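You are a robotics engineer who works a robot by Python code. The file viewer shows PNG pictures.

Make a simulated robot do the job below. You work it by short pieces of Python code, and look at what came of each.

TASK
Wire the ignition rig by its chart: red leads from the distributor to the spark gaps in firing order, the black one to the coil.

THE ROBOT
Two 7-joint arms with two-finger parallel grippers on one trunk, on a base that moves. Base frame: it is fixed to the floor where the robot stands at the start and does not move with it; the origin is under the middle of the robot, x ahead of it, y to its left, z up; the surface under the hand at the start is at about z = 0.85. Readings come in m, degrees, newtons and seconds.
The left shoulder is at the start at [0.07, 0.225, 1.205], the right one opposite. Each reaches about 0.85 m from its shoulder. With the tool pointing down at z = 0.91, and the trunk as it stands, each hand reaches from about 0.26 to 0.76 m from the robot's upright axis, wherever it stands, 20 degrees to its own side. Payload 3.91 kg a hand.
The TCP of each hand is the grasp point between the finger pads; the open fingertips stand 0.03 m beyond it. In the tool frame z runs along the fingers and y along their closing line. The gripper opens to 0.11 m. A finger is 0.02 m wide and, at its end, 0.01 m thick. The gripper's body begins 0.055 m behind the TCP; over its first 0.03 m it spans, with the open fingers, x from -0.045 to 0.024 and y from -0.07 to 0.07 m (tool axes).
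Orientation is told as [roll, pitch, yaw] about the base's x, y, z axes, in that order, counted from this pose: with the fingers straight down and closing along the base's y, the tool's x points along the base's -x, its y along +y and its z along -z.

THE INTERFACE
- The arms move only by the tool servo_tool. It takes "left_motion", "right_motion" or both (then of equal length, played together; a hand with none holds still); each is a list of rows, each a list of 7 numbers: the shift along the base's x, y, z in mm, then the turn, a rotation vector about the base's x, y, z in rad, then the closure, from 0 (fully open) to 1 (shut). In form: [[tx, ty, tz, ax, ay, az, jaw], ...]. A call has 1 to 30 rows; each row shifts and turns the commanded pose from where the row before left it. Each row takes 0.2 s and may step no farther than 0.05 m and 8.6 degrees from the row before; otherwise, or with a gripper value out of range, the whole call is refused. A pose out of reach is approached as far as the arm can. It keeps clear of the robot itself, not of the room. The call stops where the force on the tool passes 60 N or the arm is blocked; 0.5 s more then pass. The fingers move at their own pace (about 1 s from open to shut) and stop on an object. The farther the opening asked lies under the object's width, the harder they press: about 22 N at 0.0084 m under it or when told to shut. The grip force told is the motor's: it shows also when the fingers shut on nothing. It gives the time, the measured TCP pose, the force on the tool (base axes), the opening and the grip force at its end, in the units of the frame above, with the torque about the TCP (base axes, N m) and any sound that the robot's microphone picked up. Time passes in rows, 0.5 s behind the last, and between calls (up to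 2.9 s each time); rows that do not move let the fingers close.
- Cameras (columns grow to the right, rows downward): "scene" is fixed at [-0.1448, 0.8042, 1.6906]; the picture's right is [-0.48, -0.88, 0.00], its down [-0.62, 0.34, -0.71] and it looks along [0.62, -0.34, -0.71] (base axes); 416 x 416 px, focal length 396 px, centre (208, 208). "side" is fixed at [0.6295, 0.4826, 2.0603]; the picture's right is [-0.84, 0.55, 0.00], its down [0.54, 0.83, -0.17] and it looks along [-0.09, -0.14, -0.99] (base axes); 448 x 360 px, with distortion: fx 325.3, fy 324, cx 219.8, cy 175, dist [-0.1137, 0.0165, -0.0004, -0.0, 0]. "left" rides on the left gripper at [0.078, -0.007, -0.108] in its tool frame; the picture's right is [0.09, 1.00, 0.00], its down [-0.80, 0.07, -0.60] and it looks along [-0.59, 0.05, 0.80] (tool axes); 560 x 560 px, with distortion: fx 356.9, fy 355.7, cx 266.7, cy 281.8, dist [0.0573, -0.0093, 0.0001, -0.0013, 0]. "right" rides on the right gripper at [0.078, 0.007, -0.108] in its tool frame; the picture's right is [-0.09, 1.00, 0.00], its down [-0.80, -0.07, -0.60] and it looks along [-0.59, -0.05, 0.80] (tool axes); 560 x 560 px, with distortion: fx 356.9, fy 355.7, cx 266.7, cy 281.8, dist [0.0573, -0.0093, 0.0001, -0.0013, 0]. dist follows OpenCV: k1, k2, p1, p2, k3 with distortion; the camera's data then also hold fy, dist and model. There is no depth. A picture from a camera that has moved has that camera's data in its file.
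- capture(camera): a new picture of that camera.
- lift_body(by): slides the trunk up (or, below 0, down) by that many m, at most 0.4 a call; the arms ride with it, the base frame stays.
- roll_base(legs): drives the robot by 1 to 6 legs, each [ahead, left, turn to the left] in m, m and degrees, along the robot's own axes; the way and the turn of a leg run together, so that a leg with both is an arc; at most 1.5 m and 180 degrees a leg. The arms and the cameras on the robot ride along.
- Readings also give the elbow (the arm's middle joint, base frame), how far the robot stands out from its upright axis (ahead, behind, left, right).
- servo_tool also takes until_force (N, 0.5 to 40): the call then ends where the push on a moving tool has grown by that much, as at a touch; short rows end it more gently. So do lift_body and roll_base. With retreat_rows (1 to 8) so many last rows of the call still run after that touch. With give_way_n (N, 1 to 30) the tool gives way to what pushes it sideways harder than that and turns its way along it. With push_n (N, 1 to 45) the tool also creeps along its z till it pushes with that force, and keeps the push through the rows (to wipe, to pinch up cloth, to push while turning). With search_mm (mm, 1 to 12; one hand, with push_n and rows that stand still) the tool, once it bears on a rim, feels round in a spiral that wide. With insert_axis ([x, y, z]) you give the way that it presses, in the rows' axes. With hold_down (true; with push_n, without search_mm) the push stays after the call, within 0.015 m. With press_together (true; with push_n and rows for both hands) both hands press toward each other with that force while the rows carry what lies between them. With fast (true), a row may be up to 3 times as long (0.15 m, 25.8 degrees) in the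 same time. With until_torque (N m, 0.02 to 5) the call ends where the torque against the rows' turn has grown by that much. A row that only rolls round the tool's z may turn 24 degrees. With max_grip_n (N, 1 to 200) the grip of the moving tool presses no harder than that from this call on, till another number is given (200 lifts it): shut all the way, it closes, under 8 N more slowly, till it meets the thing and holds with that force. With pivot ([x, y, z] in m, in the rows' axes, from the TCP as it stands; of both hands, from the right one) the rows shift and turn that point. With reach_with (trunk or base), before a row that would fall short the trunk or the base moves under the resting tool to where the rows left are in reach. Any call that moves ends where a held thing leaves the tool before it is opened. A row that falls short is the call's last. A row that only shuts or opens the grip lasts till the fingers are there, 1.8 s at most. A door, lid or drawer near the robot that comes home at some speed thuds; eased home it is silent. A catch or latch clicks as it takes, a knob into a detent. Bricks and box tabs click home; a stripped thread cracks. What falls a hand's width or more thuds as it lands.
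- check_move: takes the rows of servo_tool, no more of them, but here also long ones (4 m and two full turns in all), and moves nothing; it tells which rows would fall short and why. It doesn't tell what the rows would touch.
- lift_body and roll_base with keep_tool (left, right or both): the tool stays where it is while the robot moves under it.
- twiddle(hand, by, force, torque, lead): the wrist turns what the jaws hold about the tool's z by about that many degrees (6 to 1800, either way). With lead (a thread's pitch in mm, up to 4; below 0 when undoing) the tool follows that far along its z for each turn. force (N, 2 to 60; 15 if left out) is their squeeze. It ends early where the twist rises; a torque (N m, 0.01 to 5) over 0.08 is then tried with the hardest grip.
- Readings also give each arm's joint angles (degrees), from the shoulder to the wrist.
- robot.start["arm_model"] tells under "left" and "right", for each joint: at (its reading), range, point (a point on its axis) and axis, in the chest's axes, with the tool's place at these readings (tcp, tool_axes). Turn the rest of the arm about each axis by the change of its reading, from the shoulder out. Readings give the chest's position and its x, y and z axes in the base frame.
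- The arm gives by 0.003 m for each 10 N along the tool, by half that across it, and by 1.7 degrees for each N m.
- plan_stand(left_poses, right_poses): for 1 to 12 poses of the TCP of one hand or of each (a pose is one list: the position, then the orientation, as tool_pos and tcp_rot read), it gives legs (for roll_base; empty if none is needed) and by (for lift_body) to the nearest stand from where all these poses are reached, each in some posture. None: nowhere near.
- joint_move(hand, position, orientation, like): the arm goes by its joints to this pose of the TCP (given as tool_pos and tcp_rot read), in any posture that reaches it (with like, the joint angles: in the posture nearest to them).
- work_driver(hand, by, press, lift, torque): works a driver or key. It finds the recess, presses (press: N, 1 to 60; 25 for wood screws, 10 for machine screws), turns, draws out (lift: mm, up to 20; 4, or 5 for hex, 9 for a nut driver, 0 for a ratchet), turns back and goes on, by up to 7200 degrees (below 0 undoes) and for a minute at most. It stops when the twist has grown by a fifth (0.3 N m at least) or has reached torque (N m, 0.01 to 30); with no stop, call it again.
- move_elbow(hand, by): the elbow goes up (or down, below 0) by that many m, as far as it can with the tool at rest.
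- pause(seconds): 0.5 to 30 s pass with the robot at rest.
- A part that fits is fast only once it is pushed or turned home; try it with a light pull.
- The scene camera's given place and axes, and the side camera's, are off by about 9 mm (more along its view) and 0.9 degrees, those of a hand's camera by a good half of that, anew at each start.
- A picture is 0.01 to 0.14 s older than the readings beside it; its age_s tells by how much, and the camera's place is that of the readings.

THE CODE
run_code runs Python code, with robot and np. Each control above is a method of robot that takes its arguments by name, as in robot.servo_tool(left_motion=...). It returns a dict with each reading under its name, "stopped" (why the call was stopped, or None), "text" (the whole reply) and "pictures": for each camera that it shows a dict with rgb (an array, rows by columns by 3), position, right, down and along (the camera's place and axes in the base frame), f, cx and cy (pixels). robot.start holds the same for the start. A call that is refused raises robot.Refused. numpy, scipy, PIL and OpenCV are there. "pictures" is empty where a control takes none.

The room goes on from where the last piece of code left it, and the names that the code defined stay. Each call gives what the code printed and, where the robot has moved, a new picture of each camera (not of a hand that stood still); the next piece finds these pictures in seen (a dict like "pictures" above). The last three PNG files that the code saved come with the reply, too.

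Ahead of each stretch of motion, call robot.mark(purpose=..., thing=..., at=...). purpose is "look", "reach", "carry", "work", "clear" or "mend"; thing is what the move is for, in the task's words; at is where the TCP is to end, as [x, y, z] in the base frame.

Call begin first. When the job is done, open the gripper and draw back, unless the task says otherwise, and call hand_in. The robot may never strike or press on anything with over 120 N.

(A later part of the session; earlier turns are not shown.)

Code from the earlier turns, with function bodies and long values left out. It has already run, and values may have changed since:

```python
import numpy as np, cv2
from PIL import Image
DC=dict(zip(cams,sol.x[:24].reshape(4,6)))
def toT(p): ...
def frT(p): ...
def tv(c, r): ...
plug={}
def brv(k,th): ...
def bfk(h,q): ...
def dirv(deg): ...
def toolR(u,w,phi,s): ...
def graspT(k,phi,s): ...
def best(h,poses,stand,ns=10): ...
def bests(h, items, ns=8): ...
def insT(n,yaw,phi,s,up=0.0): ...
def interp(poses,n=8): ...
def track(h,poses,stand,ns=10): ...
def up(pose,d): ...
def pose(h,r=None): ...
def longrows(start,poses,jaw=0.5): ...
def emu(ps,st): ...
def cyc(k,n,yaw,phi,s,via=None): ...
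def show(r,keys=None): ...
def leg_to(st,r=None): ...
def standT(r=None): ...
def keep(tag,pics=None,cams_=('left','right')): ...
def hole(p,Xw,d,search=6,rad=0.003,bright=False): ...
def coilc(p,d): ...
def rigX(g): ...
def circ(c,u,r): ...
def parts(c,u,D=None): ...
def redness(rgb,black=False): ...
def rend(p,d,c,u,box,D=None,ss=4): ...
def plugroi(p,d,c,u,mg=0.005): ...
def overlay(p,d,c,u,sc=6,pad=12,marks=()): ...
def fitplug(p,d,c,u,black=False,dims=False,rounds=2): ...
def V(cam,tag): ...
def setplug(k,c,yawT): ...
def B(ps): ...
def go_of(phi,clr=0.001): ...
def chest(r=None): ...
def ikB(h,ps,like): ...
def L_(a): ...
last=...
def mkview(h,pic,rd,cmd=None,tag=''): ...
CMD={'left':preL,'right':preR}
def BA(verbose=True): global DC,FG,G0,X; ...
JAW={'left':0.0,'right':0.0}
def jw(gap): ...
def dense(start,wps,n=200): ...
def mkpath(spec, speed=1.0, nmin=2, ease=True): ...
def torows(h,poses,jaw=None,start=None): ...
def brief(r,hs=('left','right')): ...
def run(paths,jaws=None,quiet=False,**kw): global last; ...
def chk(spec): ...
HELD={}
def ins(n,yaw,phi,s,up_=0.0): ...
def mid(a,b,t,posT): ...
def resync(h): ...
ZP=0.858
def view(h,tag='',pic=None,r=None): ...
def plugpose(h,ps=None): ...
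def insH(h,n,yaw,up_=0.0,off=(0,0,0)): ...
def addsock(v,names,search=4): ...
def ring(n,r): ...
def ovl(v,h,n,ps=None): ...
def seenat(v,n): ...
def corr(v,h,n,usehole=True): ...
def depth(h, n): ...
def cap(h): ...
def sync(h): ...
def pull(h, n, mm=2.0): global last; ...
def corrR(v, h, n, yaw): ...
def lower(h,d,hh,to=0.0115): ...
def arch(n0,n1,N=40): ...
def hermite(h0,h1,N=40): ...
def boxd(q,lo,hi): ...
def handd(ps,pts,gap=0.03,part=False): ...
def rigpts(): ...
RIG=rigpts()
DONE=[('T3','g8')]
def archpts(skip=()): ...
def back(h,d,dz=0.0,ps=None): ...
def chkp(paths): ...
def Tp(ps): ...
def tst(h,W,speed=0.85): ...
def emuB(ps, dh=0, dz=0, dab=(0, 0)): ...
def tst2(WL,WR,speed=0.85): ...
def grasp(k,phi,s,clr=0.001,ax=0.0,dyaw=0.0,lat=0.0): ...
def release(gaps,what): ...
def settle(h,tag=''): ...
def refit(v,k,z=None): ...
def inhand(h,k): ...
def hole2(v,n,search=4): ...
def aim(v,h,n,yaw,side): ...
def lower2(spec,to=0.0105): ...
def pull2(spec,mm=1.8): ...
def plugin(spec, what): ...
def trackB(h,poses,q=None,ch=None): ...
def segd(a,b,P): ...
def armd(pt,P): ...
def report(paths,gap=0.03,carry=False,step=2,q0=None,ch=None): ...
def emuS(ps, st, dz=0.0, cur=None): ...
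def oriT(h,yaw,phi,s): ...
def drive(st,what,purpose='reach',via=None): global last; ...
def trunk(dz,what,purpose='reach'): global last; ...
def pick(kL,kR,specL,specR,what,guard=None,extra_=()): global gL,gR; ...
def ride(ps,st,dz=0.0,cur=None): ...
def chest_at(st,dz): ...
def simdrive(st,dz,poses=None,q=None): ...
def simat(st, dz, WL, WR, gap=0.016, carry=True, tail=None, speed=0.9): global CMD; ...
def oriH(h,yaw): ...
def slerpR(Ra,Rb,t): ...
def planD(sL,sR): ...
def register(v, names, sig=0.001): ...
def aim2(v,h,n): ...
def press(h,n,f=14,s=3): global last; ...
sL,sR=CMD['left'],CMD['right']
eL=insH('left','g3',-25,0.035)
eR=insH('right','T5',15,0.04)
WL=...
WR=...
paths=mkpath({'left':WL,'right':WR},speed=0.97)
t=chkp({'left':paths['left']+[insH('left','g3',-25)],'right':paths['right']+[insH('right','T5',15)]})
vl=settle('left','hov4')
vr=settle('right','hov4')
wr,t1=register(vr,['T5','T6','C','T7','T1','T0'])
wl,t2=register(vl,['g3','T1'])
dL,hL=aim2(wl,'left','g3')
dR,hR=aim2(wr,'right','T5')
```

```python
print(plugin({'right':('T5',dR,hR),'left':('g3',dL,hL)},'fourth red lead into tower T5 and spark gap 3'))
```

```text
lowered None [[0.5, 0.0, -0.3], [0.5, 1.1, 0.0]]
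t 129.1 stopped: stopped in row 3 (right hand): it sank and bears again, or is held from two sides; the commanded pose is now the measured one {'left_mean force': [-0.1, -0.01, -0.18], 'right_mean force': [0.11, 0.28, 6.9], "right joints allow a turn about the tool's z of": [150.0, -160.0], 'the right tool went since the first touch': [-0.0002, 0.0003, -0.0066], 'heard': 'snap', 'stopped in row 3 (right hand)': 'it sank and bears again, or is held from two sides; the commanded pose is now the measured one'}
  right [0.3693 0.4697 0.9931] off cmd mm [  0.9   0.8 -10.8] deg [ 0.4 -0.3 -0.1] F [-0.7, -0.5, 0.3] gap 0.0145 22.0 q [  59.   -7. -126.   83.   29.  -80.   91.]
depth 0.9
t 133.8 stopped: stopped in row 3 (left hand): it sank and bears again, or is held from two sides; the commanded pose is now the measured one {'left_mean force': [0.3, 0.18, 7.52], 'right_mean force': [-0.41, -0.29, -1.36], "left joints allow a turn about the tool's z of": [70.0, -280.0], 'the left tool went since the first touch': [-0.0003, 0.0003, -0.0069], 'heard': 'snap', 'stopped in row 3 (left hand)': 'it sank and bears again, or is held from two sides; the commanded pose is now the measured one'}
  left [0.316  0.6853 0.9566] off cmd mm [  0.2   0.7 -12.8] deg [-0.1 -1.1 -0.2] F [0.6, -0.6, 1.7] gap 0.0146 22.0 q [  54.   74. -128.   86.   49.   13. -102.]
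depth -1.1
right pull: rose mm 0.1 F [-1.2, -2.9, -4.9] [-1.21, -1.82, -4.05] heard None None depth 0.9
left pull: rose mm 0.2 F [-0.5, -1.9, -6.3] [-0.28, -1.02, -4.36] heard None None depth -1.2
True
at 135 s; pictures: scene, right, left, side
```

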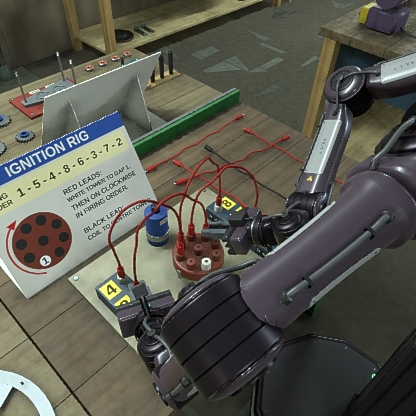

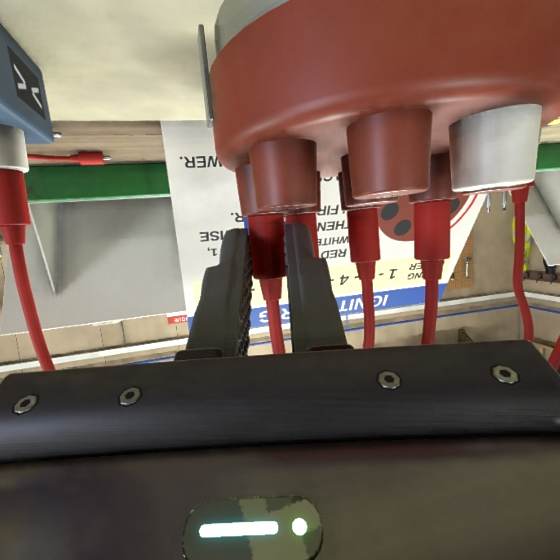

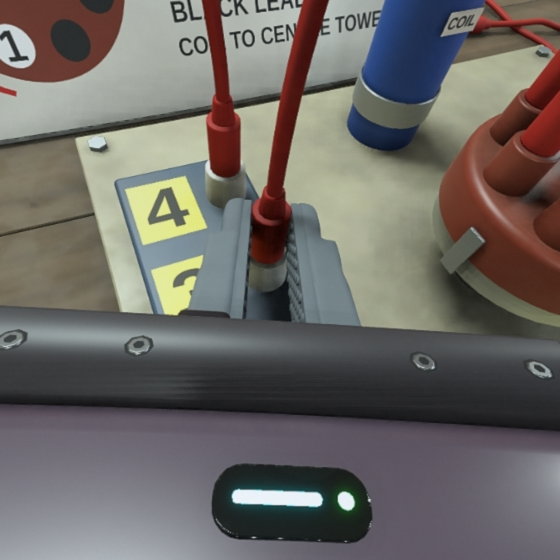

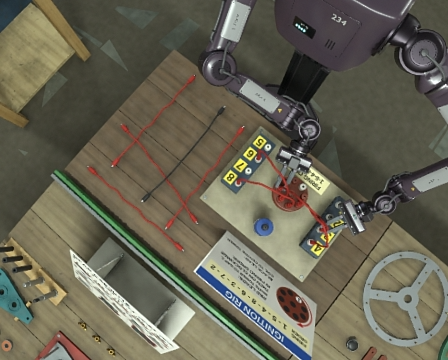

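```python
DONE.append(('T5','g3'))
st0=standT(); print(st0)
for st in [st0,(0.088,0.142,2.8,1.35),(0.088,0.142,-3,1.38),(0.11,0.10,1,1.41),(0.11,0.08,3,1.41),(0.12,0.06,5,1.41)]:
    print(np.round(st,3),'L',np.round(bests('left',[(Tp(p),st) for p in (grasp('Kn',65,1),grasp('Kn',72,1),grasp('Kn',80,1),ins('C',0,65,1),ins('C',0,72,1),ins('C',-10,80,1))],20)[0]),
     'R',np.round(bests('right',[(Tp(p),st) for p in (grasp('Kf',62,-1),grasp('Kf',55,-1),ins('coil',100,62,-1),ins('coil',90,62,-1),ins('coil',90,55,-1))],20)[0]))
for y in (80,90,100,110): print(y,np.round(handd(ins('coil',y,62,-1),RIG,0.015,True)*1000),np.round(handd(ins('coil',y,62,-1),archpts(),0.026,True)*1000-4),np.round(handd(ins('coil',y,62,-1,0.04),archpts(),0.016,True)*1000-4))
for y in (-15,0,15): print(y,np.round(handd(ins('C',y,70,1),RIG,0.015,True)*1000),np.round(handd(ins('C',y,70,1),archpts(),0.026,True)*1000-4),np.round(handd(ins('C',y,70,1,0.03),archpts(),0.016,True)*1000-4))
```

```text
(np.float64(0.08786374003226943), np.float64(0.14217194936956365), np.float64(2.7779500486889788), 1.4078)
[0.088 0.142 2.778 1.408] L [-45. -27.  -4.  28.  27.  32.] R [-17.  -5.   7.  20.  19.]
[0.088 0.142 2.8   1.35 ] L [-29. -14.  -2.  17.  22.  28.] R [20. 34. 18. 27. 24.]
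[ 0.088  0.142 -3.     1.38 ] L [-8.  6.  9. 21. 25. 31.] R [-24. -10. -13.  11.  10.]
[0.11 0.1  1.   1.41] L [ 5. 10. 12. 27. 30. 34.] R [-13.   6. -13.  11.  10.]
[0.11 0.08 3.   1.41] L [ 7. 11. 14. 29. 33. 35.] R [ -9.  15. -16.   9.   8.]
[0.12 0.06 5.   1.41] L [10. 13. 14. 29. 31. 38.] R [ 10.  27. -11.  11.  10.]
80 [ 4. 16. 77. 45. 98.] [79. 70. 26.  4. -7.] [84. 63. -3.  5. -0.]
90 [ 4. 15. 77. 52. 98.] [82. 75. 25. 33. 19.] [85. 70.  7. 34. 23.]
100 [ 5. 15. 76. 69. 98.] [82. 77. 28. 61. 43.] [85. 79. 23. 61. 45.]
110 [ 4. 15. 77. 79. 98.] [83. 80. 41. 84. 66.] [84. 84. 36. 83. 68.]
-15 [ 3. 10. 36. 86. 57.] [18. 18. 71. 80. 99.] [ 23.  22.  71.  79. 100.]
0 [ 4. 12. 36. 87. 60.] [ 18.  25.  82.  86. 108.] [ 21.  27.  82.  89. 106.]
15 [ 5. 10. 34. 85. 57.] [18. 18. 71. 80. 98.] [22. 21. 73. 75. 99.]
at 135 s; pictures: none, as the robot has not moved
```

```python
for st in [(0.14,0.06,6,1.41),(0.16,0.06,5,1.41),(0.14,0.06,6,1.36),(0.15,0.09,3,1.37),(0.15,0.04,10,1.39),(0.16,0.08,5,1.39),(0.17,0.08,3,1.41)]:
    print(np.round(st,3),'L',np.round(bests('left',[(Tp(p),st) for p in (grasp('Kn',66,1),grasp('Kn',72,1),ins('C',0,66,1),ins('C',-15,72,1),ins('C',-30,70,1,0.15))],20)[0]),
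     'R',np.round(bests('right',[(Tp(p),st) for p in (grasp('Kf',62,-1),grasp('Kf',68,-1),ins('coil',100,62,-1),ins('coil',95,68,-1),ins('coil',105,68,-1))],20)[0]))
```

```text
[0.14 0.06 6.   1.41] L [11. 13. 29. 36. 16.] R [ 31.  19.   9.  13. -12.]
[0.16 0.06 5.   1.41] L [13. 14. 27. 35. 15.] R [34. 27. 11. 15.  4.]
[0.14 0.06 6.   1.36] L [12. 14. 19. 27. 11.] R [38. 32. 16. 18. 10.]
[0.15 0.09 3.   1.37] L [11. 12. 19. 26.  6.] R [38. 33. 17. 22. 13.]
[ 0.15  0.04 10.    1.39] L [11. 13. 26. 34. 17.] R [41. 35. 16. 21. 11.]
[0.16 0.08 5.   1.39] L [10. 12. 22. 30.  9.] R [40. 35. 18. 23. 13.]
[0.17 0.08 3.   1.41] L [13. 14. 26. 29. 11.] R [36. 31. 14. 18.  8.]
at 135 s; pictures: none, as the robot has not moved
```

```python
PK=(0.15,0.06,7.5)
gL=emuS(grasp('Kn',69,1),PK); gR=emuS(grasp('Kf',62,-1),PK); pL=up(gL,0.06); pR=up(gR,0.06); print(toT(pL[0]),toT(pR[0]))
WL=[back('left',0.04,0.015),(frT([0.47,0.55,1.13]),oriH('left',-40)),(frT([0.51,0.44,1.215]),oriH('left',-55)),(frT([0.52,0.27,1.22]),slerpR(pL[1],oriH('left',-60),0.7)),(frT([0.43,0.10,1.11]),slerpR(pL[1],oriH('left',-60),0.28)),pL]
WR=[back('right',0.035,0.015),(frT([0.455,0.34,1.13]),oriH('right',27)),(frT([0.49,0.26,1.215]),oriH('right',48)),(frT([0.62,0.09,1.18]),slerpR(pR[1],oriH('right',55),0.7)),(frT([0.72,0.03,1.06]),slerpR(pR[1],oriH('right',55),0.25)),pR]
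paths=mkpath({'left':WL,'right':WR},speed=0.97); t=chkp({'left':paths['left']+[up(gL,0.03),up(gL,-0.002)],'right':paths['right']+[up(gR,0.03),gR]}); print(len(paths['left']),t[:300])
qe=report(paths,0.026); simdrive(PK,0,{'left':pL,'right':pR},qe)
```

```text
[0.3375 0.0491 0.9427] [0.7539 0.0152 0.9425]
30 every row is in reach
left arch [27, 31, 42, 35, 55, 55, 49, 54, 52, 57, 67, 76, 88, 108, 122] rig min 47
left arm  [127, 197, 211, 190, 159, 156, 174, 184, 178, 171, 164, 159, 148, 123, 103] ikerr 0 q4max 132 end [  71.  -12. -114.   78.  -68.    7.   -3.]
right arch [25, 35, 24, 29, 45, 84, 114, 141, 163, 184, 195, 180, 166, 154, 151] rig min 46
right arm  [105, 118, 139, 167, 191, 226, 266, 292, 291, 281, 262, 236, 206, 179, 167] ikerr 0 q4max 131 end [ 68.  22. -98.  57. -44. -27. -51.]
drive left [86, 91, 97, 104, 111, 118, 126] [103, 102, 99, 96, 94, 93, 93]
drive right [125, 135, 146, 141, 130, 119, 108] [167, 176, 186, 197, 207, 218, 228]
at 135 s; pictures: scene, side
```

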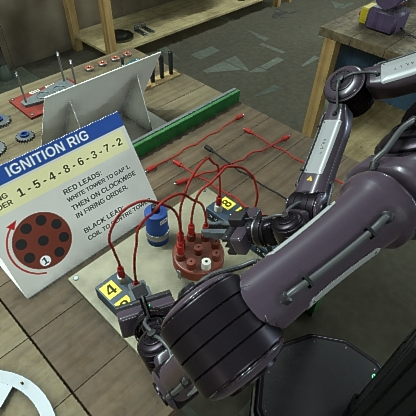

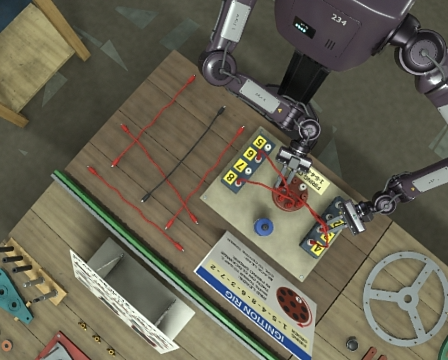

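```python
n=len(paths['left'])
release({'left':0.026,'right':0.025},'fourth red lead')
robot.mark(purpose='reach',thing='both plugs of the black lead',at=L_(pL[0]))
run(paths,{h:np.where(np.arange(n)<n//2,JAW[h],jw(0.030)) for h in paths})
if last['stopped'] is None: drive(PK,'both plugs of the black lead')
```

```text
released [0.0254, 0.0252] None
t 143.1 stopped: None {"left joints allow a turn about the tool's z of": [120.0, -180.0], "right joints allow a turn about the tool's z of": [250.0, -160.0]}
  left [0.309  0.1503 0.943 ] off cmd mm [2.2 1.3 0.3] deg [ 0.  -0.  -0.4] F [-0.1, -0.3, -0.3] gap 0.0303 0.1 q [  71.  -11. -114.   79.  -68.    6.   -4.]
  right [0.7149 0.2437 0.9398] off cmd mm [ 0.9  0.9 -2.7] deg [ 0.1 -0.1 -0.1] F [0.0, -0.2, -0.2] gap 0.03 0.1 q [ 66.  21. -93.  56. -44. -30. -55.]
stand [0.1527 0.0605 7.378  1.408 ]
t 144.8 stopped: None {}
  left [0.3961 0.1135 0.9428] off cmd mm [2.6 1.3 0.1] deg [ 0.2  0.1 -0.1] F [-0.7, -0.9, 0.4] gap 0.0303 0.0 q [  71.  -11. -114.   79.  -68.    6.   -4.]
  right [0.7902 0.2392 0.9404] off cmd mm [-1.6  0.9 -2.1] deg [0.1 0.  0. ] F [-0.5, -0.2, 0.6] gap 0.03 0.0 q [ 66.  22. -93.  56. -44. -31. -55.]
at 145 s; pictures: scene, right, left, side
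```

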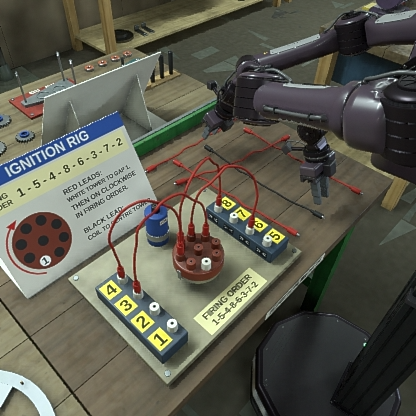

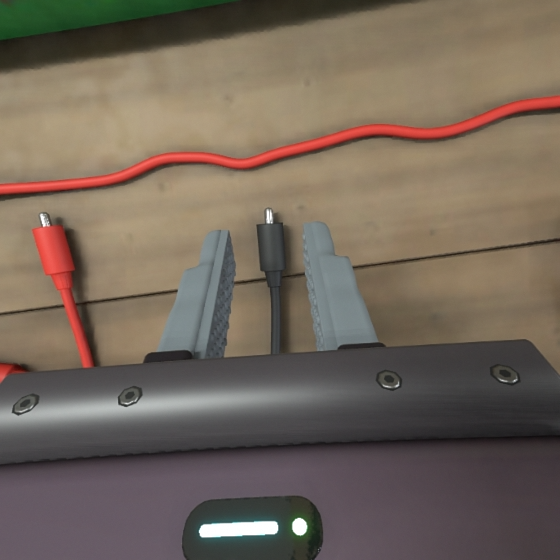

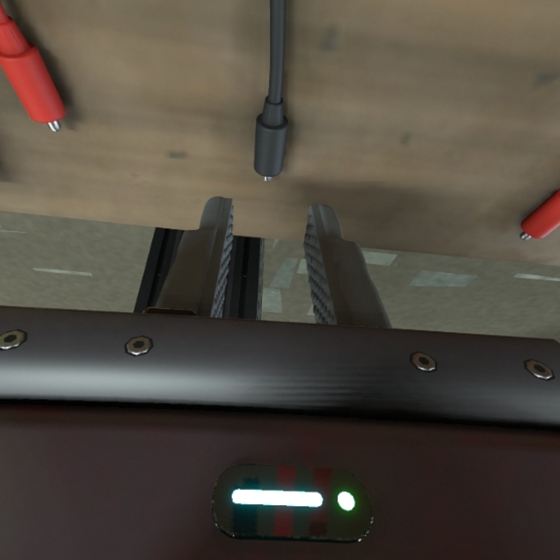

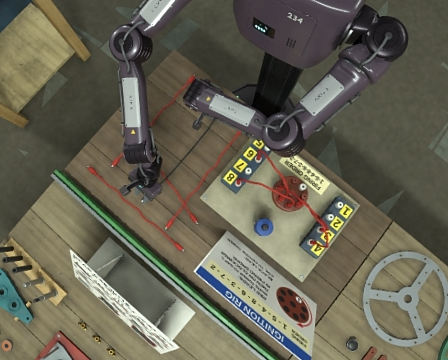

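```python
vl=view('left'); vr=view('right')
Image.fromarray(np.hstack([refit(vl,'Kn'),refit(vr,'Kf'),refit(vl,'Fn')])).save('a.png')
```

```text
Kn [ 0.3958 -0.0115  0.858 ] shift [-1.1  1.1  0.2] yaw -177.3 was -177.7 0.0097
Kf [ 0.8365 -0.0121  0.858 ] shift [-0.8  0.4  0. ] yaw -3.7 was -3.3 0.0198
Fn [0.4117 0.0969 0.858 ] shift [0.1 0.8 0. ] yaw -177.1 was -176.8 0.0038
at 145 s; pictures: a.png
```

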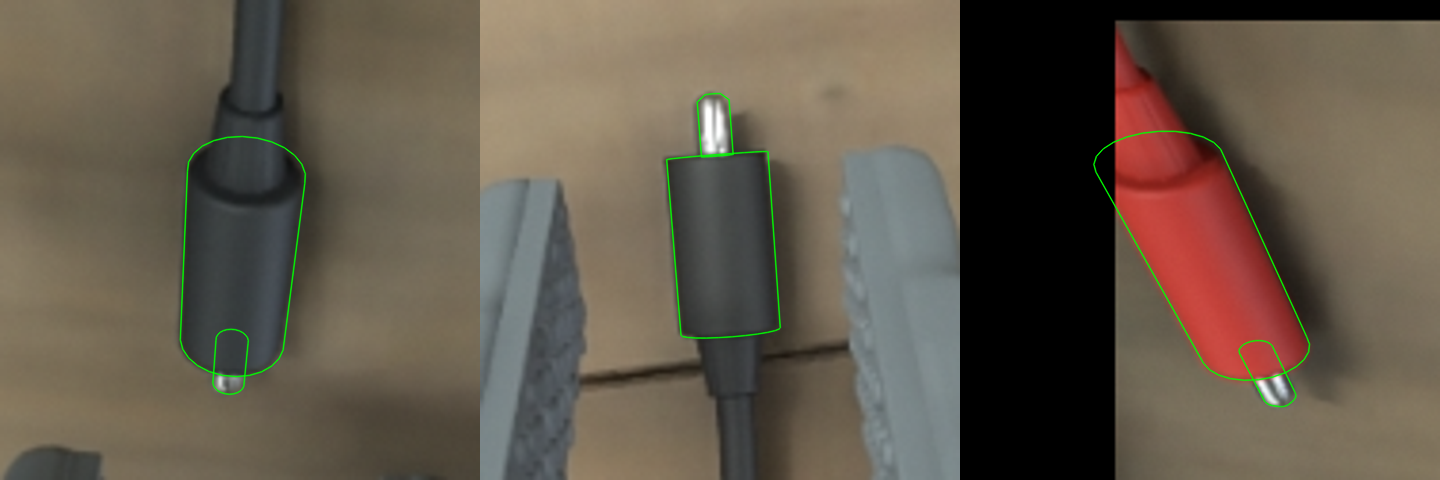

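```python
print(pick('Kn','Kf',dict(phi=69,s=1,ax=-0.001),dict(phi=62,s=-1,ax=-0.001),'both plugs of the black lead'))
```

```text
Kn [ 0.3958 -0.0115  0.858 ] shift [-0.  0.  0.] yaw -177.4 was -177.3 0.0097
Kf [ 0.8365 -0.0121  0.858 ] shift [ 0. -0.  0.] yaw -3.5 was -3.7 0.0197
every row is in reach
left arch [156, 155, 155] rig min 105
left arm  [88, 69, 56] ikerr 0 q4max 79 end [  62.  -13. -116.   69.  -67.    1.  -11.]
right arch [219, 216, 216] rig min 114
right arm  [228, 211, 198] ikerr 0 q4max 57 end [ 59.  17. -91.  47. -36. -30. -62.]
t 146.7 stopped: None {"left joints allow a turn about the tool's z of": [70.0, -200.0], "right joints allow a turn about the tool's z of": [200.0, -150.0]}
  left [0.3905 0.1131 0.8828] off cmd mm [-0.2  0.5 -0.3] deg [ 0.1  0.2 -0.2] F [-0.1, 0.3, -0.1] gap 0.0303 0.1 q [  65.  -14. -120.   69.  -64.    6.   -9.]
  right [0.7857 0.2408 0.8827] off cmd mm [-1.3  2.6 -0.4] deg [ 0.  -0.1  0.2] F [-0.2, 0.0, -0.3] gap 0.03 0.0 q [ 61.  16. -96.  45. -36. -27. -59.]
t 147.6 stopped: None {'left_mean force': [0.18, -0.02, 0.04], 'right_mean force': [0.02, 0.04, -0.04], "left joints allow a turn about the tool's z of": [70.0, -200.0], "right joints allow a turn about the tool's z of": [200.0, -150.0]}
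  left [0.3902 0.1136 0.883 ] off cmd mm [-0.5  1.  -0.1] deg [ 0.2  0.2 -0.2] F [0.5, -0.4, 0.0] gap 0.0148 22.0 q [  65.  -14. -120.   69.  -64.    6.   -9.]
  right [0.7853 0.2403 0.8828] off cmd mm [-1.7  2.1 -0.3] deg [ 0.1 -0.1  0.2] F [-1.0, -0.3, 0.7] gap 0.0151 21.6 q [ 61.  16. -96.  45. -36. -27. -59.]
True
at 148 s; pictures: scene, right, left, side, a.png
```

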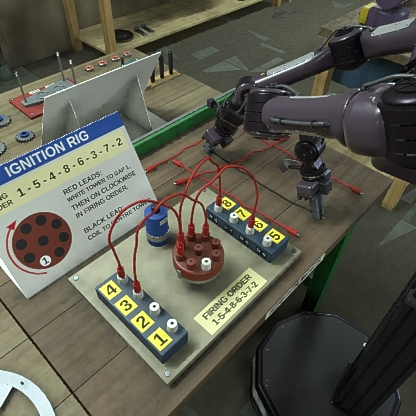

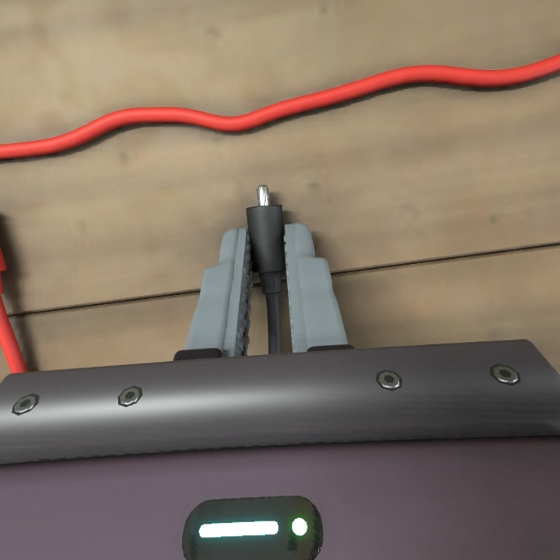

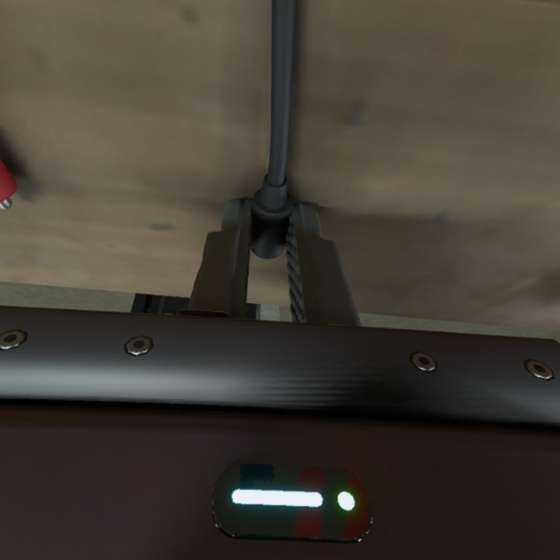

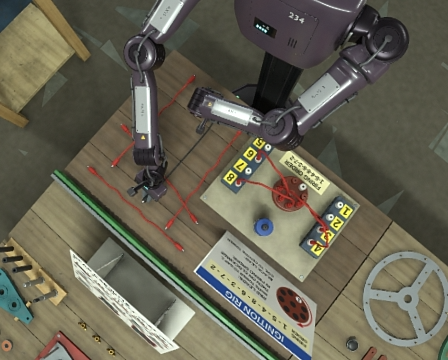

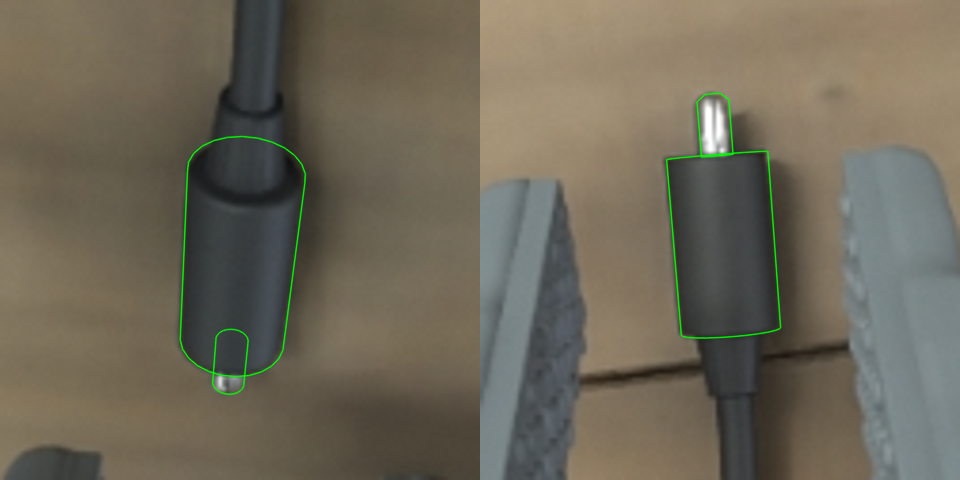

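```python
o=[]
for h,k in (('left','Kn'),('right','Kf')):
    v=settle(h); c,u=plug[k]; p,R=v['pose']; ct=(c-p)@R; ut=u@R; print(ct,ut); ct[1]=0; ut[1]=0; HELD[h]=[ct,ut/np.linalg.norm(ut)]
    o.append(overlay(v['p'],DC[h],*plugpose(h),pad=25))
Image.fromarray(np.hstack(o)).save('a.png')
```

```text
[-0.0002  0.0008  0.0273] [-0.9331  0.0041  0.3595]
[0.0018 0.0017 0.029 ] [0.8828 0.0026 0.4697]
at 148 s; pictures: a.png
```

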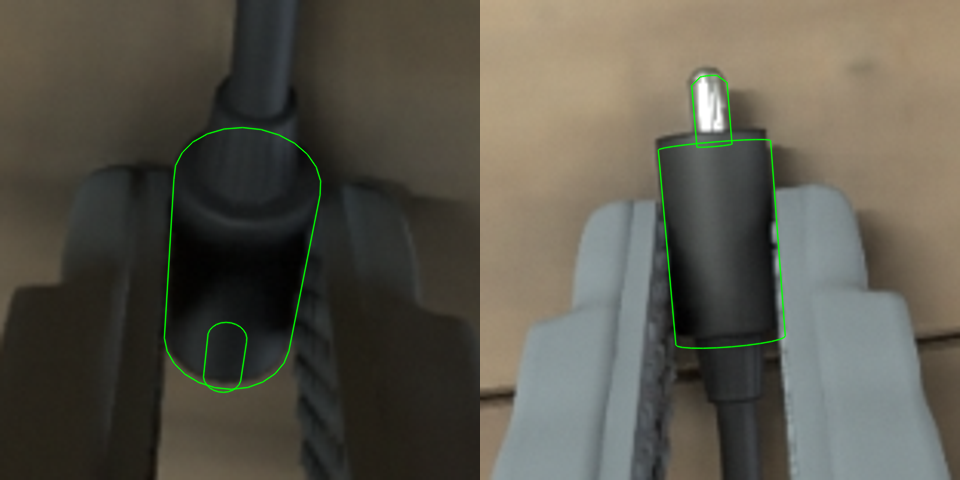

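```python
HELD['right'][0]=HELD['right'][0]+HELD['right'][1]*0.0012
sL,sR=CMD['left'],CMD['right']
eL=insH('left','C',-8,0.03); eR=insH('right','coil',98,0.04); print(toT(eL[0]),toT(eR[0]))
WL=[up(sL,frT([0.012,0,0.06])),(frT([0.47,0.08,1.11]),slerpR(sL[1],oriH('left',-60),0.3)),(frT([0.52,0.25,1.21]),slerpR(sL[1],oriH('left',-60),0.72)),(frT([0.465,0.385,1.19]),oriH('left',-55)),(frT([0.44,0.39,1.09]),oriH('left',-28)),eL]
WR=[up(sR,frT([-0.015,0,0.06])),(frT([0.78,0.02,1.06]),slerpR(sR[1],eR[1],0.3)),(frT([0.73,0.12,1.15]),slerpR(sR[1],eR[1],0.7)),(frT([0.685,0.26,1.17]),eR[1]),(frT([0.665,0.34,1.12]),eR[1]),eR]
paths=mkpath({'left':WL,'right':WR},speed=0.95); report(paths,0.016,True)
t=chkp({'left':paths['left']+[insH('left','C',-8)],'right':paths['right']+[insH('right','coil',98)]}); print(len(paths['left']),t)
```

```text
[0.4762 0.3875 1.0188] [0.6553 0.3591 1.0645]
left arch [155, 149, 121, 91, 63, 52, 58, 49, 36, 53, 41, 41, 36, 22] rig min 33
left arm  [71, 104, 159, 163, 157, 158, 164, 168, 152, 160, 171, 186, 170, 138] ikerr 3 q4max 142 end [  46.   78. -131.  119.   64.  -10. -126.]
right arch [212, 202, 212, 225, 236, 219, 183, 146, 116, 90, 53, 27, 20, 18] rig min 47
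right arm  [206, 221, 249, 279, 302, 314, 312, 292, 260, 207, 154, 118, 84, 69] ikerr 0 q4max 73 end [ 58.  -2. -74.  50. -41.  15.  36.]
cable [218, 202, 179, 159, 128, 105, 92, 78, 65, 82, 67, 51, 30, 5] 
span  [387, 355, 320, 293, 267, 244, 222, 203, 209, 220, 208, 202, 178, 155]
27 every row is in reach
at 148 s; pictures: scene, side
```

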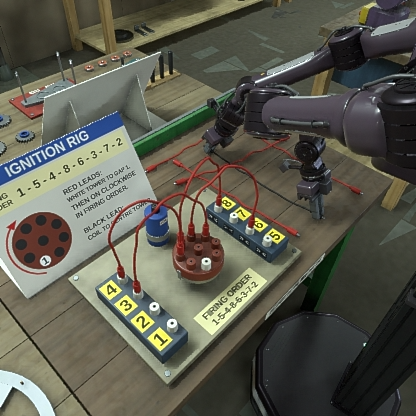

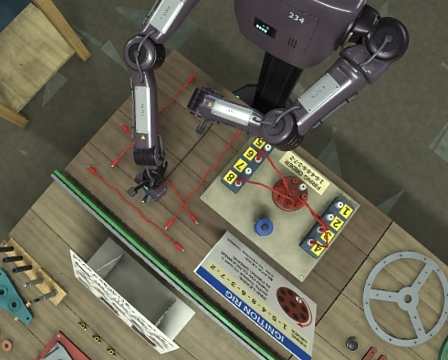

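```python
WL=[up(sL,frT([0.012,0,0.06])),(frT([0.48,0.08,1.11]),slerpR(sL[1],oriH('left',-60),0.3)),(frT([0.54,0.25,1.21]),slerpR(sL[1],oriH('left',-60),0.7)),(frT([0.475,0.395,1.195]),oriH('left',-60)),(frT([0.445,0.395,1.085]),oriH('left',-32)),eL]
paths=mkpath({'left':WL,'right':WR},speed=0.92); report(paths,0.016,True)
t=chkp({'left':paths['left']+[insH('left','C',-8)],'right':paths['right']+[insH('right','coil',98)]}); print(len(paths['left']),t)
if 'every row' in t:
    robot.mark(purpose='carry',thing='black lead',at=L_(eL[0])); _=run(paths)
```

```text
left arch [154, 137, 107, 76, 52, 54, 57, 40, 44, 49, 33, 44, 31, 22] rig min 33
left arm  [85, 128, 169, 159, 155, 160, 163, 152, 142, 155, 164, 180, 161, 138] ikerr 0 q4max 139 end [  46.   78. -131.  119.   64.  -10. -126.]
right arch [206, 204, 218, 230, 236, 204, 167, 132, 106, 82, 42, 25, 19, 18] rig min 47
right arm  [217, 232, 263, 291, 309, 315, 306, 280, 242, 184, 140, 108, 80, 69] ikerr 0 q4max 73 end [ 58.  -2. -74.  50. -41.  15.  36.]
cable [210, 192, 173, 147, 120, 105, 89, 73, 72, 84, 53, 46, 24, 5] 
span  [371, 335, 301, 272, 244, 220, 196, 188, 205, 210, 202, 196, 174, 155]
28 every row is in reach
t 154.5 stopped: None {"left joints allow a turn about the tool's z of": [50.0, -290.0], "right joints allow a turn about the tool's z of": [150.0, -280.0]}
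  left [0.3365 0.5129 1.0188] off cmd mm [-0.1 -0.6 -0. ] deg [-0.4 -0.1 -0.4] F [-0.1, 0.6, -0.7] gap 0.0148 21.2 q [  53.   76. -139.  118.   66.  -11. -124.]
  right [0.5173 0.54   1.0645] off cmd mm [ 1.4 -0.6 -0. ] deg [-0.2  0.2  0.2] F [0.8, 0.2, 0.6] gap 0.0151 22.1 q [ 58.  -3. -70.  47. -44.  15.  32.]
at 155 s; pictures: scene, right, left, side
```

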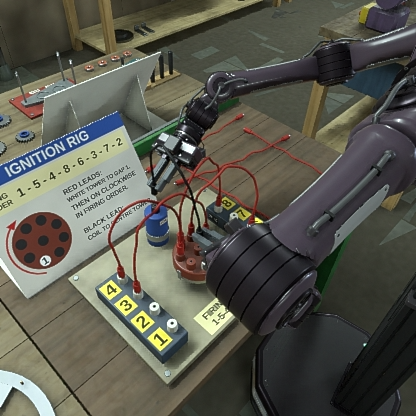

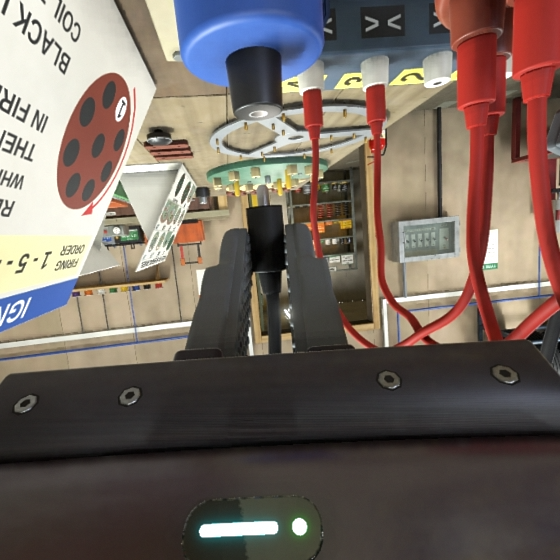

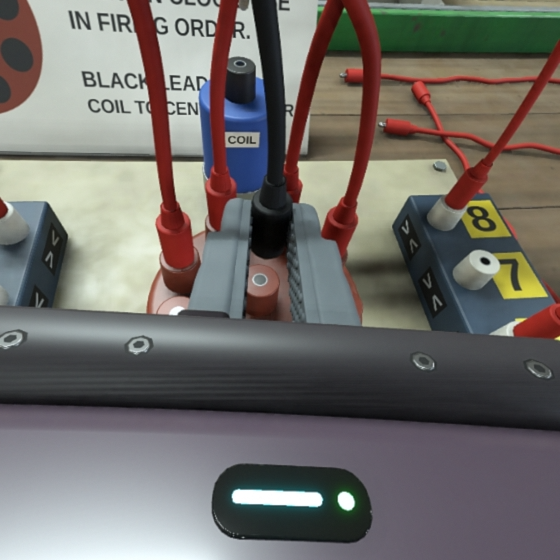

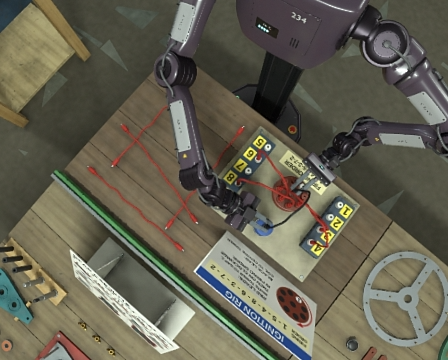

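```python
vl=settle('left','hov5'); vr=settle('right','hov5')
wr,t1=register(vr,['coil','g2']); wl,t2=register(vl,['C','g7','coil'])
dL,hL=aim2(wl,'left','C'); dR,hR=aim2(wr,'right','coil')
Image.fromarray(np.hstack([t1,t2])).save('a.png')
Image.fromarray(np.hstack([ovl(wl,'left','C',wl['pose']),ovl(wr,'right','coil',wr['pose']),ovl(wl,'right','coil',wr['pose'])])).save('b.png')
```

```text
right coil score 58 shift [-0.6  4.8  0. ]
right g2 score 66 shift [ 1.7 -0.7  0. ]
right view shift (table, mm) [ 0.2 -1.6 -0.9] res px [-0.2 -0.3  0.4  2.1]
left C score 35 shift [ 0.4 -0.1  0. ]
left g7 score 90 shift [ 0.  -0.6  0. ]
left coil score 33 shift [ 2.5 -0.6  0. ]
left view shift (table, mm) [ 0.2  0.  -1. ] res px [ 0.1 -0.   0.2 -0.5 -0.5  0.7]
left correct [0.3 1.3 0. ] height 29.1 tilt [ 0.  -0.5]
right correct [-0.7  2.6  0. ] height 39.1 tilt [-0.3 -0.1]
at 155 s; pictures: a.png, b.png
```

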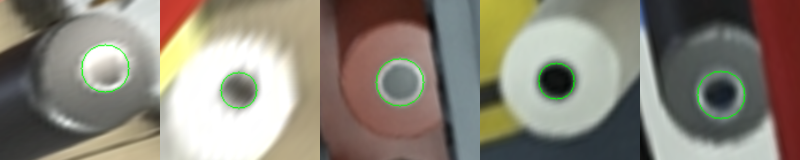

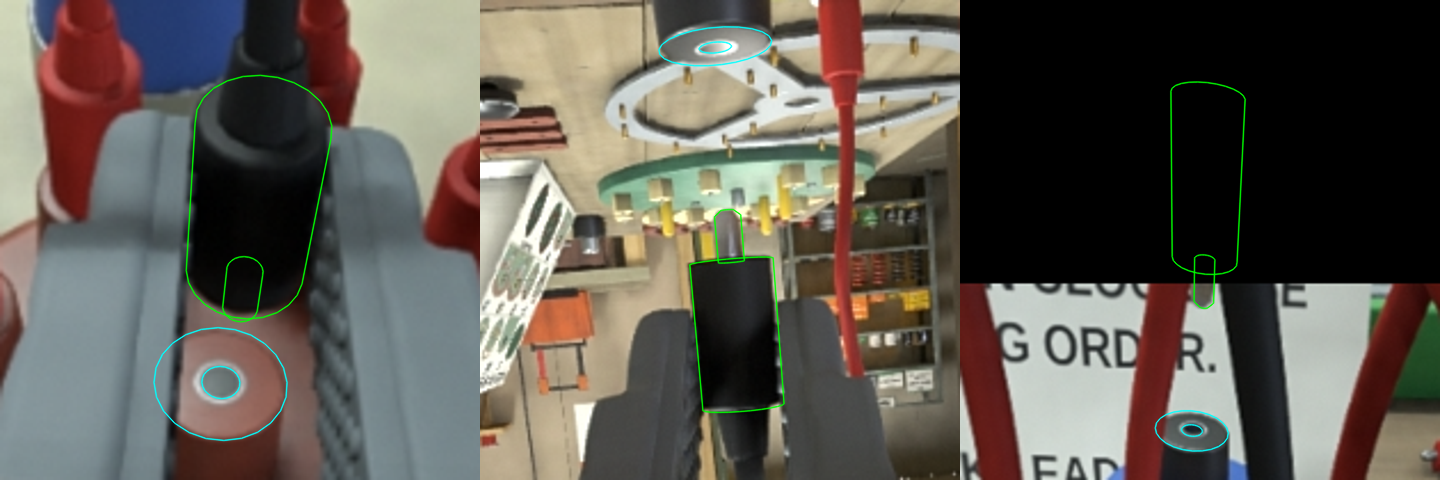

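```python
dR=dR+frT([0,-0.0004,0])
print(plugin({'left':('C',dL,hL),'right':('coil',dR,hR)},'black lead into the centre tower and the coil'))
```

```text
lowered None [[-0.1, -0.3, -0.1], [0.3, 0.0, -1.0]]
t 165.0 stopped: stopped in row 3 (left hand): it sank and bears again, or is held from two sides; the commanded pose is now the measured one {'left_mean force': [0.52, -1.15, 7.23], 'right_mean force': [0.06, -0.14, -0.14], "left joints allow a turn about the tool's z of": [50.0, -290.0], 'the left tool went since the first touch': [-0.0005, -0.0004, -0.0071], 'heard': 'snap', 'stopped in row 3 (left hand)': 'it sank and bears again, or is held from two sides; the commanded pose is now the measured one'}
  left [0.3377 0.5142 0.9865] off cmd mm [  1.4   0.4 -13.7] deg [ 0.5 -1.5  0.3] F [-0.7, -1.8, 1.7] gap 0.0148 22.2 q [  44.   70. -132.  110.   69.  -10. -123.]
depth -1.6
t 168.6 stopped: stopped in row 3 (right hand): it sank and bears again, or is held from two sides; the commanded pose is now the measured one {'left_mean force': [-0.44, -0.35, 2.77], 'right_mean force': [0.76, -1.08, 7.16], "right joints allow a turn about the tool's z of": [120.0, -280.0], 'the right tool went since the first touch': [0.0001, -0.0002, -0.0065], 'heard': 'snap', 'stopped in row 3 (right hand)': 'it sank and bears again, or is held from two sides; the commanded pose is now the measured one'}
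  right [0.516  0.5403 1.0263] off cmd mm [ 0.4 -1.7 -9.6] deg [0.7 0.2 0.4] F [-0.5, -2.7, 1.1] gap 0.0147 22.1 q [ 57.  -7. -73.  37. -42.  21.  28.]
depth 2.0
left pull: rose mm 0.1 F [-0.1, -1.9, -4.7] [0.59, -1.29, -2.73] heard None None depth -1.6
right pull: rose mm 0.1 F [-0.7, -2.9, -2.7] [-1.47, -2.64, -1.96] heard None None depth 2.1
True
at 169 s; pictures: scene, right, left, side
```

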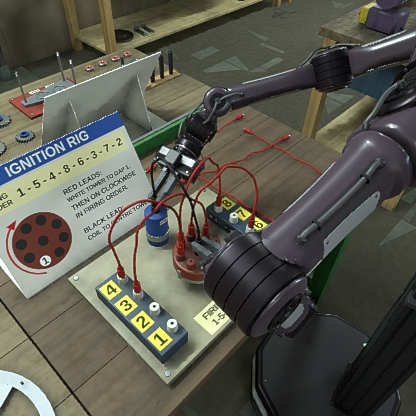

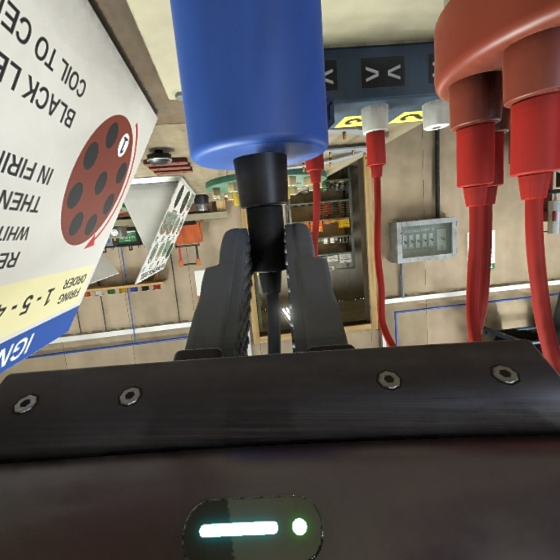

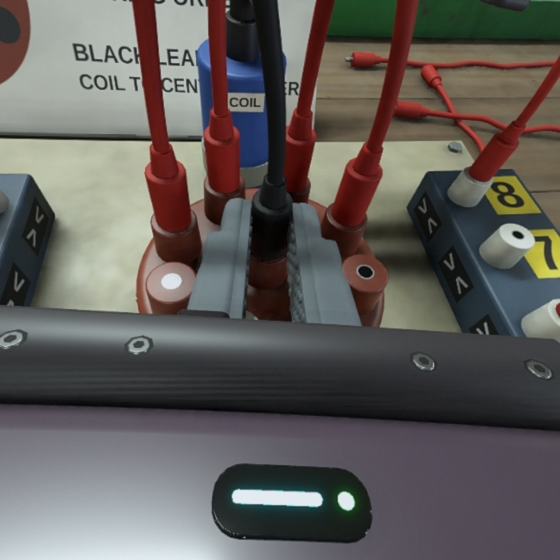

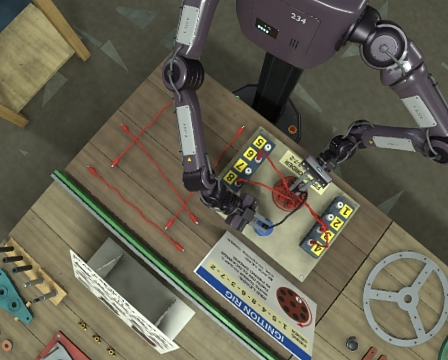

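```python
DONE.append(('C','coil'))
a=Image.fromarray(seen['right']['rgb']).crop((205,130,325,290)).resize((600,800),Image.BICUBIC).point(lambda x:min(255,int(255*(x/255)**0.55)))
b=Image.fromarray(seen['left']['rgb']).crop((180,0,300,160)).resize((600,800),Image.BICUBIC).point(lambda x:min(255,int(255*(x/255)**0.6)))
Image.fromarray(np.hstack([a,b])).save('a.png')
plug['Gr']=(np.r_[plug['Gr'][0][:2],ZP],plug['Gr'][1])
for y in (-40,-25,-10,5,20): print('T6',y,np.round(handd(ins('T6',y,62,-1),RIG,0.015,True)*1000),np.round(handd(ins('T6',y,62,-1),archpts(),0.024,True)*1000-4))
for y in (70,80,90,100): print('g7',y,np.round(handd(ins('g7',y,62,-1),RIG,0.015,True)*1000),np.round(handd(ins('g7',y,62,-1),archpts(),0.024,True)*1000-4))
for s3 in [(0.17,-0.02,-5),(0.16,-0.03,-12),(0.17,0.0,-12),(0.13,-0.06,-5),(0.15,0.06,7.4)]:
  for z in (1.27,1.34,1.42):
    st=(*s3,z)
    print(st,'L Gl,An|T6,T1',np.round(bests('left',[(Tp(p),st) for p in (grasp('Gl',62,-1),grasp('An',68,1),ins('T6',-5,62,-1),ins('T1',-45,68,1))],16)[0]),
     'R Gr,Af|g7,g5',np.round(bests('right',[(Tp(p),st) for p in (grasp('Gr',62,-1),grasp('Af',62,-1),ins('g7',88,62,-1),ins('g5',75,62,-1))],16)[0]))
```

```text
T6 -40 [ 4. 14. 36. 60. 61.] [16. 10. 27. 94. 71.]
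T6 -25 [ 4. 12. 42. 71. 70.] [ 19.  14.  44. 106.  83.]
T6 -10 [ 4. 12. 51. 83. 78.] [ 19.  20.  56. 117.  93.]
T6 5 [ 4. 12. 61. 82. 83.] [ 19.  28.  54. 123. 103.]
T6 20 [ 4. 12. 67. 51. 90.] [22. 36. 36. 95. 83.]
g7 70 [ 5. 16. 53. 64. 76.] [27. 20. 28. 91. 70.]
g7 80 [ 4. 16. 55. 74. 80.] [ 29.  22.  38. 100.  80.]
g7 90 [ 4. 15. 60. 80. 81.] [ 30.  25.  47. 110.  90.]
g7 100 [ 5. 15. 55. 74. 80.] [ 29.  22.  40. 100.  81.]
(0.17, -0.02, -5, 1.27) L Gl,An|T6,T1 [13.  8.  4. 32.] R Gr,Af|g7,g5 [ 4. 33. 35. 30.]
(0.17, -0.02, -5, 1.34) L Gl,An|T6,T1 [25.  8. 11. 16.] R Gr,Af|g7,g5 [13. 43. 33. 39.]
(0.17, -0.02, -5, 1.42) L Gl,An|T6,T1 [32.  6. 14. 17.] R Gr,Af|g7,g5 [27. 37. 29. 36.]
(0.16, -0.03, -12, 1.27) L Gl,An|T6,T1 [13. 18.  6. 19.] R Gr,Af|g7,g5 [ 6. 34. 24. 31.]
(0.16, -0.03, -12, 1.34) L Gl,An|T6,T1 [25. 18.  6.  5.] R Gr,Af|g7,g5 [19. 30. 21. 31.]
(0.16, -0.03, -12, 1.42) L Gl,An|T6,T1 [41. 16. 10.  8.] R Gr,Af|g7,g5 [13. 18. 18. 30.]
(0.17, 0.0, -12, 1.27) L Gl,An|T6,T1 [ 11.  12. -10.  22.] R Gr,Af|g7,g5 [ 6. 34. 27. 31.]
(0.17, 0.0, -12, 1.34) L Gl,An|T6,T1 [22. 12.  4.  5.] R Gr,Af|g7,g5 [18. 36. 29. 38.]
(0.17, 0.0, -12, 1.42) L Gl,An|T6,T1 [39. 10.  8.  5.] R Gr,Af|g7,g5 [19. 26. 24. 36.]
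(0.13, -0.06, -5, 1.27) L Gl,An|T6,T1 [22. 16. 10. 35.] R Gr,Af|g7,g5 [ 6. 35. 26. 30.]
(0.13, -0.06, -5, 1.34) L Gl,An|T6,T1 [37. 15. 21. 11.] R Gr,Af|g7,g5 [20. 33. 22. 27.]
(0.13, -0.06, -5, 1.42) L Gl,An|T6,T1 [13. 13. 22. 21.] R Gr,Af|g7,g5 [12. 13. 17. 27.]
(0.15, 0.06, 7.4, 1.27) L Gl,An|T6,T1 [   9. -107.  -37.   29.] R Gr,Af|g7,g5 [ 4. 34. 34. 15.]
(0.15, 0.06, 7.4, 1.34) L Gl,An|T6,T1 [ -15. -104.   10.   38.] R Gr,Af|g7,g5 [14. 46. 42. 25.]
(0.15, 0.06, 7.4, 1.42) L Gl,An|T6,T1 [ -63. -107.   26.   50.] R Gr,Af|g7,g5 [32. 54. 55. 39.]
at 169 s; pictures: a.png
```

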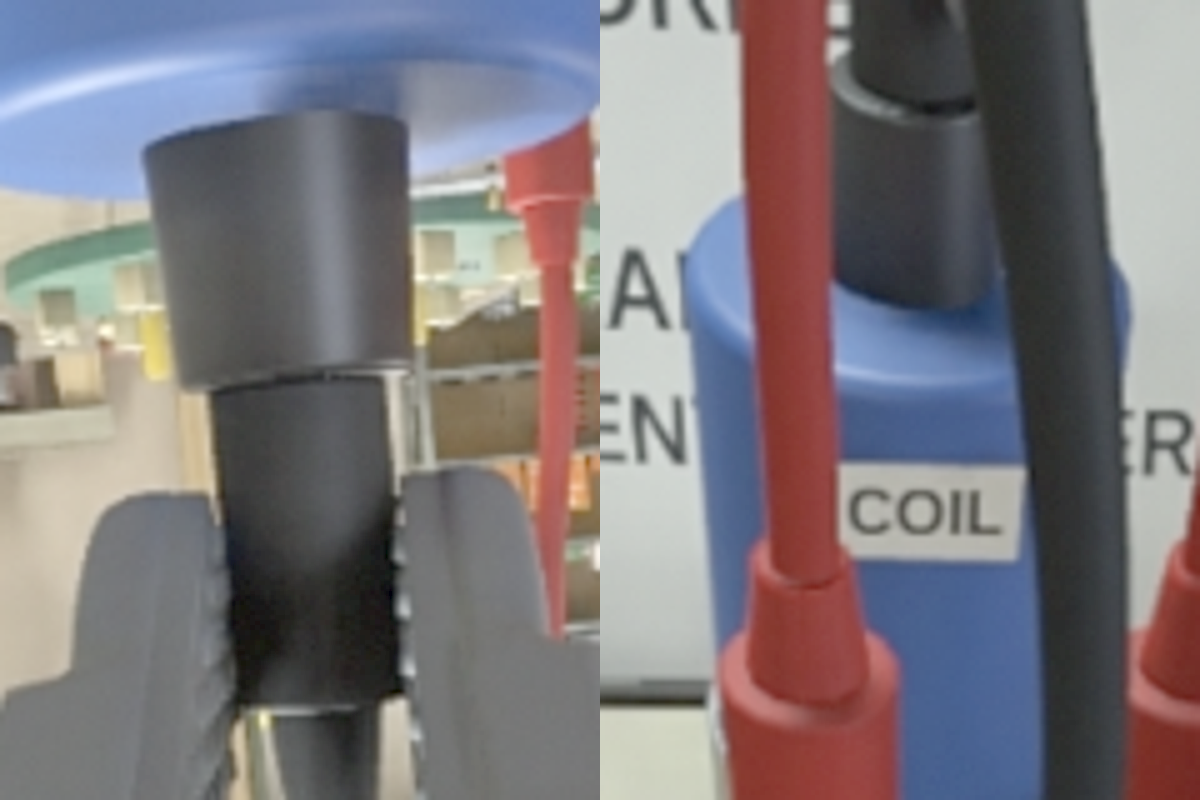

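```python
PG=(0.14,-0.045,-5)
W1L=[back('left',0.04,0.012),(frT([0.445,0.40,1.10]),oriH('left',-35)),(frT([0.47,0.40,1.235]),oriH('left',-55))]
W1R=[back('right',0.03,0.004),back('right',0.06,0.0),up(back('right',0.09,0.0),frT([0.01,-0.01,0]))]
p1=mkpath({'left':W1L,'right':W1R},speed=0.9); qe=report(p1,0.025); print(len(p1['left']),chkp(p1))
e1={'left':W1L[-1],'right':W1R[-1]}; simdrive(PG,0,e1,qe)
sL=ride(e1['left'],PG); sR=ride(e1['right'],PG); print(toT(sL[0]),toT(sR[0]))
gL=grasp('Gl',62,-1); gR=grasp('Gr',62,-1); pL=up(gL,0.06); pR=up(gR,0.06)
def planG(sL,sR):
    return ([(frT([0.60,0.15,1.21]),slerpR(sL[1],pL[1],0.45)),(frT([0.74,0.14,1.08]),slerpR(sL[1],pL[1],0.88)),pL],
            [(frT([0.70,-0.06,1.06]),slerpR(sR[1],pR[1],0.35)),(frT([0.69,-0.20,1.02]),slerpR(sR[1],pR[1],0.8)),pR])
WL,WR=planG(sL,sR)
keepc=dict(CMD); CMD={'left':sL,'right':sR}; p2=mkpath({'left':WL,'right':WR},speed=0.9); report(p2,0.03,q0=qe,ch=chest_at(PG,0)); CMD=keepc
print(len(p2['left']),chkp({'left':p1['left']+[emuS(p,PG) for p in p2['left']+[up(gL,0.03),gL]],'right':p1['right']+[emuS(p,PG) for p in p2['right']+[up(gR,0.03),gR]]}))
```

```text
left arch [11, 25, 20, 18, 33, 55] rig min 35
left arm  [135, 179, 183, 172, 179, 192] ikerr 0 q4max 131 end [  40.  121.  -75.  130.    7.   46. -113.]
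right arch [8, 17, 17, 18, 30, 39] rig min 39
right arm  [66, 89, 95, 109, 128, 139] ikerr 0 q4max 61 end [ 56.  13. -69.  61. -47.  18.  33.]
11 every row is in reach
drive left [57, 56, 63, 45, 38, 49, 62] [192, 176, 162, 145, 127, 113, 104]
drive right [39, 64, 77, 92, 114, 141, 172] [139, 166, 194, 225, 256, 289, 302]
[0.5229 0.2185 1.235 ] [0.6978 0.0468 1.0695]
left arch [67, 66, 63, 66, 75, 90, 93, 100, 110, 117, 122, 127] rig min 100
left arm  [117, 132, 123, 120, 141, 162, 176, 189, 172, 143, 105, 88] ikerr 231 q4max 142 end [-64. 145.  27.  98. -39.  -5.  45.]
right arch [180, 198, 218, 241, 268, 296, 313, 331, 349, 360, 355, 343] rig min 186
right arm  [309, 318, 328, 336, 344, 349, 352, 350, 341, 317, 280, 260] ikerr 0 q4max 67 end [  71.  -12. -124.   19.  -81.   -0.   43.]
24 left hand would fall short: row 13, 14, 15, 16, 17, 18, 19, 20, 21, 22, 23, 24, 25, 26, 27, 28 (row 13: joint 4 at its end (1 is at the shoulder); short by 0.01 m and 7.0 degrees; the last pose is in reach with the trunk moved by -0.1 m; with reach_with the robot looks for a place from which the rows are in reach)
right hand would fall short: row 27, 28 (row 27: joint 3 at its end (1 is at the shoulder); short by 0.013 m and 1.0 degrees; another posture of the arm reaches the last pose; with reach_with the robot looks for a place from which the rows are in reach)
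at 169 s; pictures: scene, side
```

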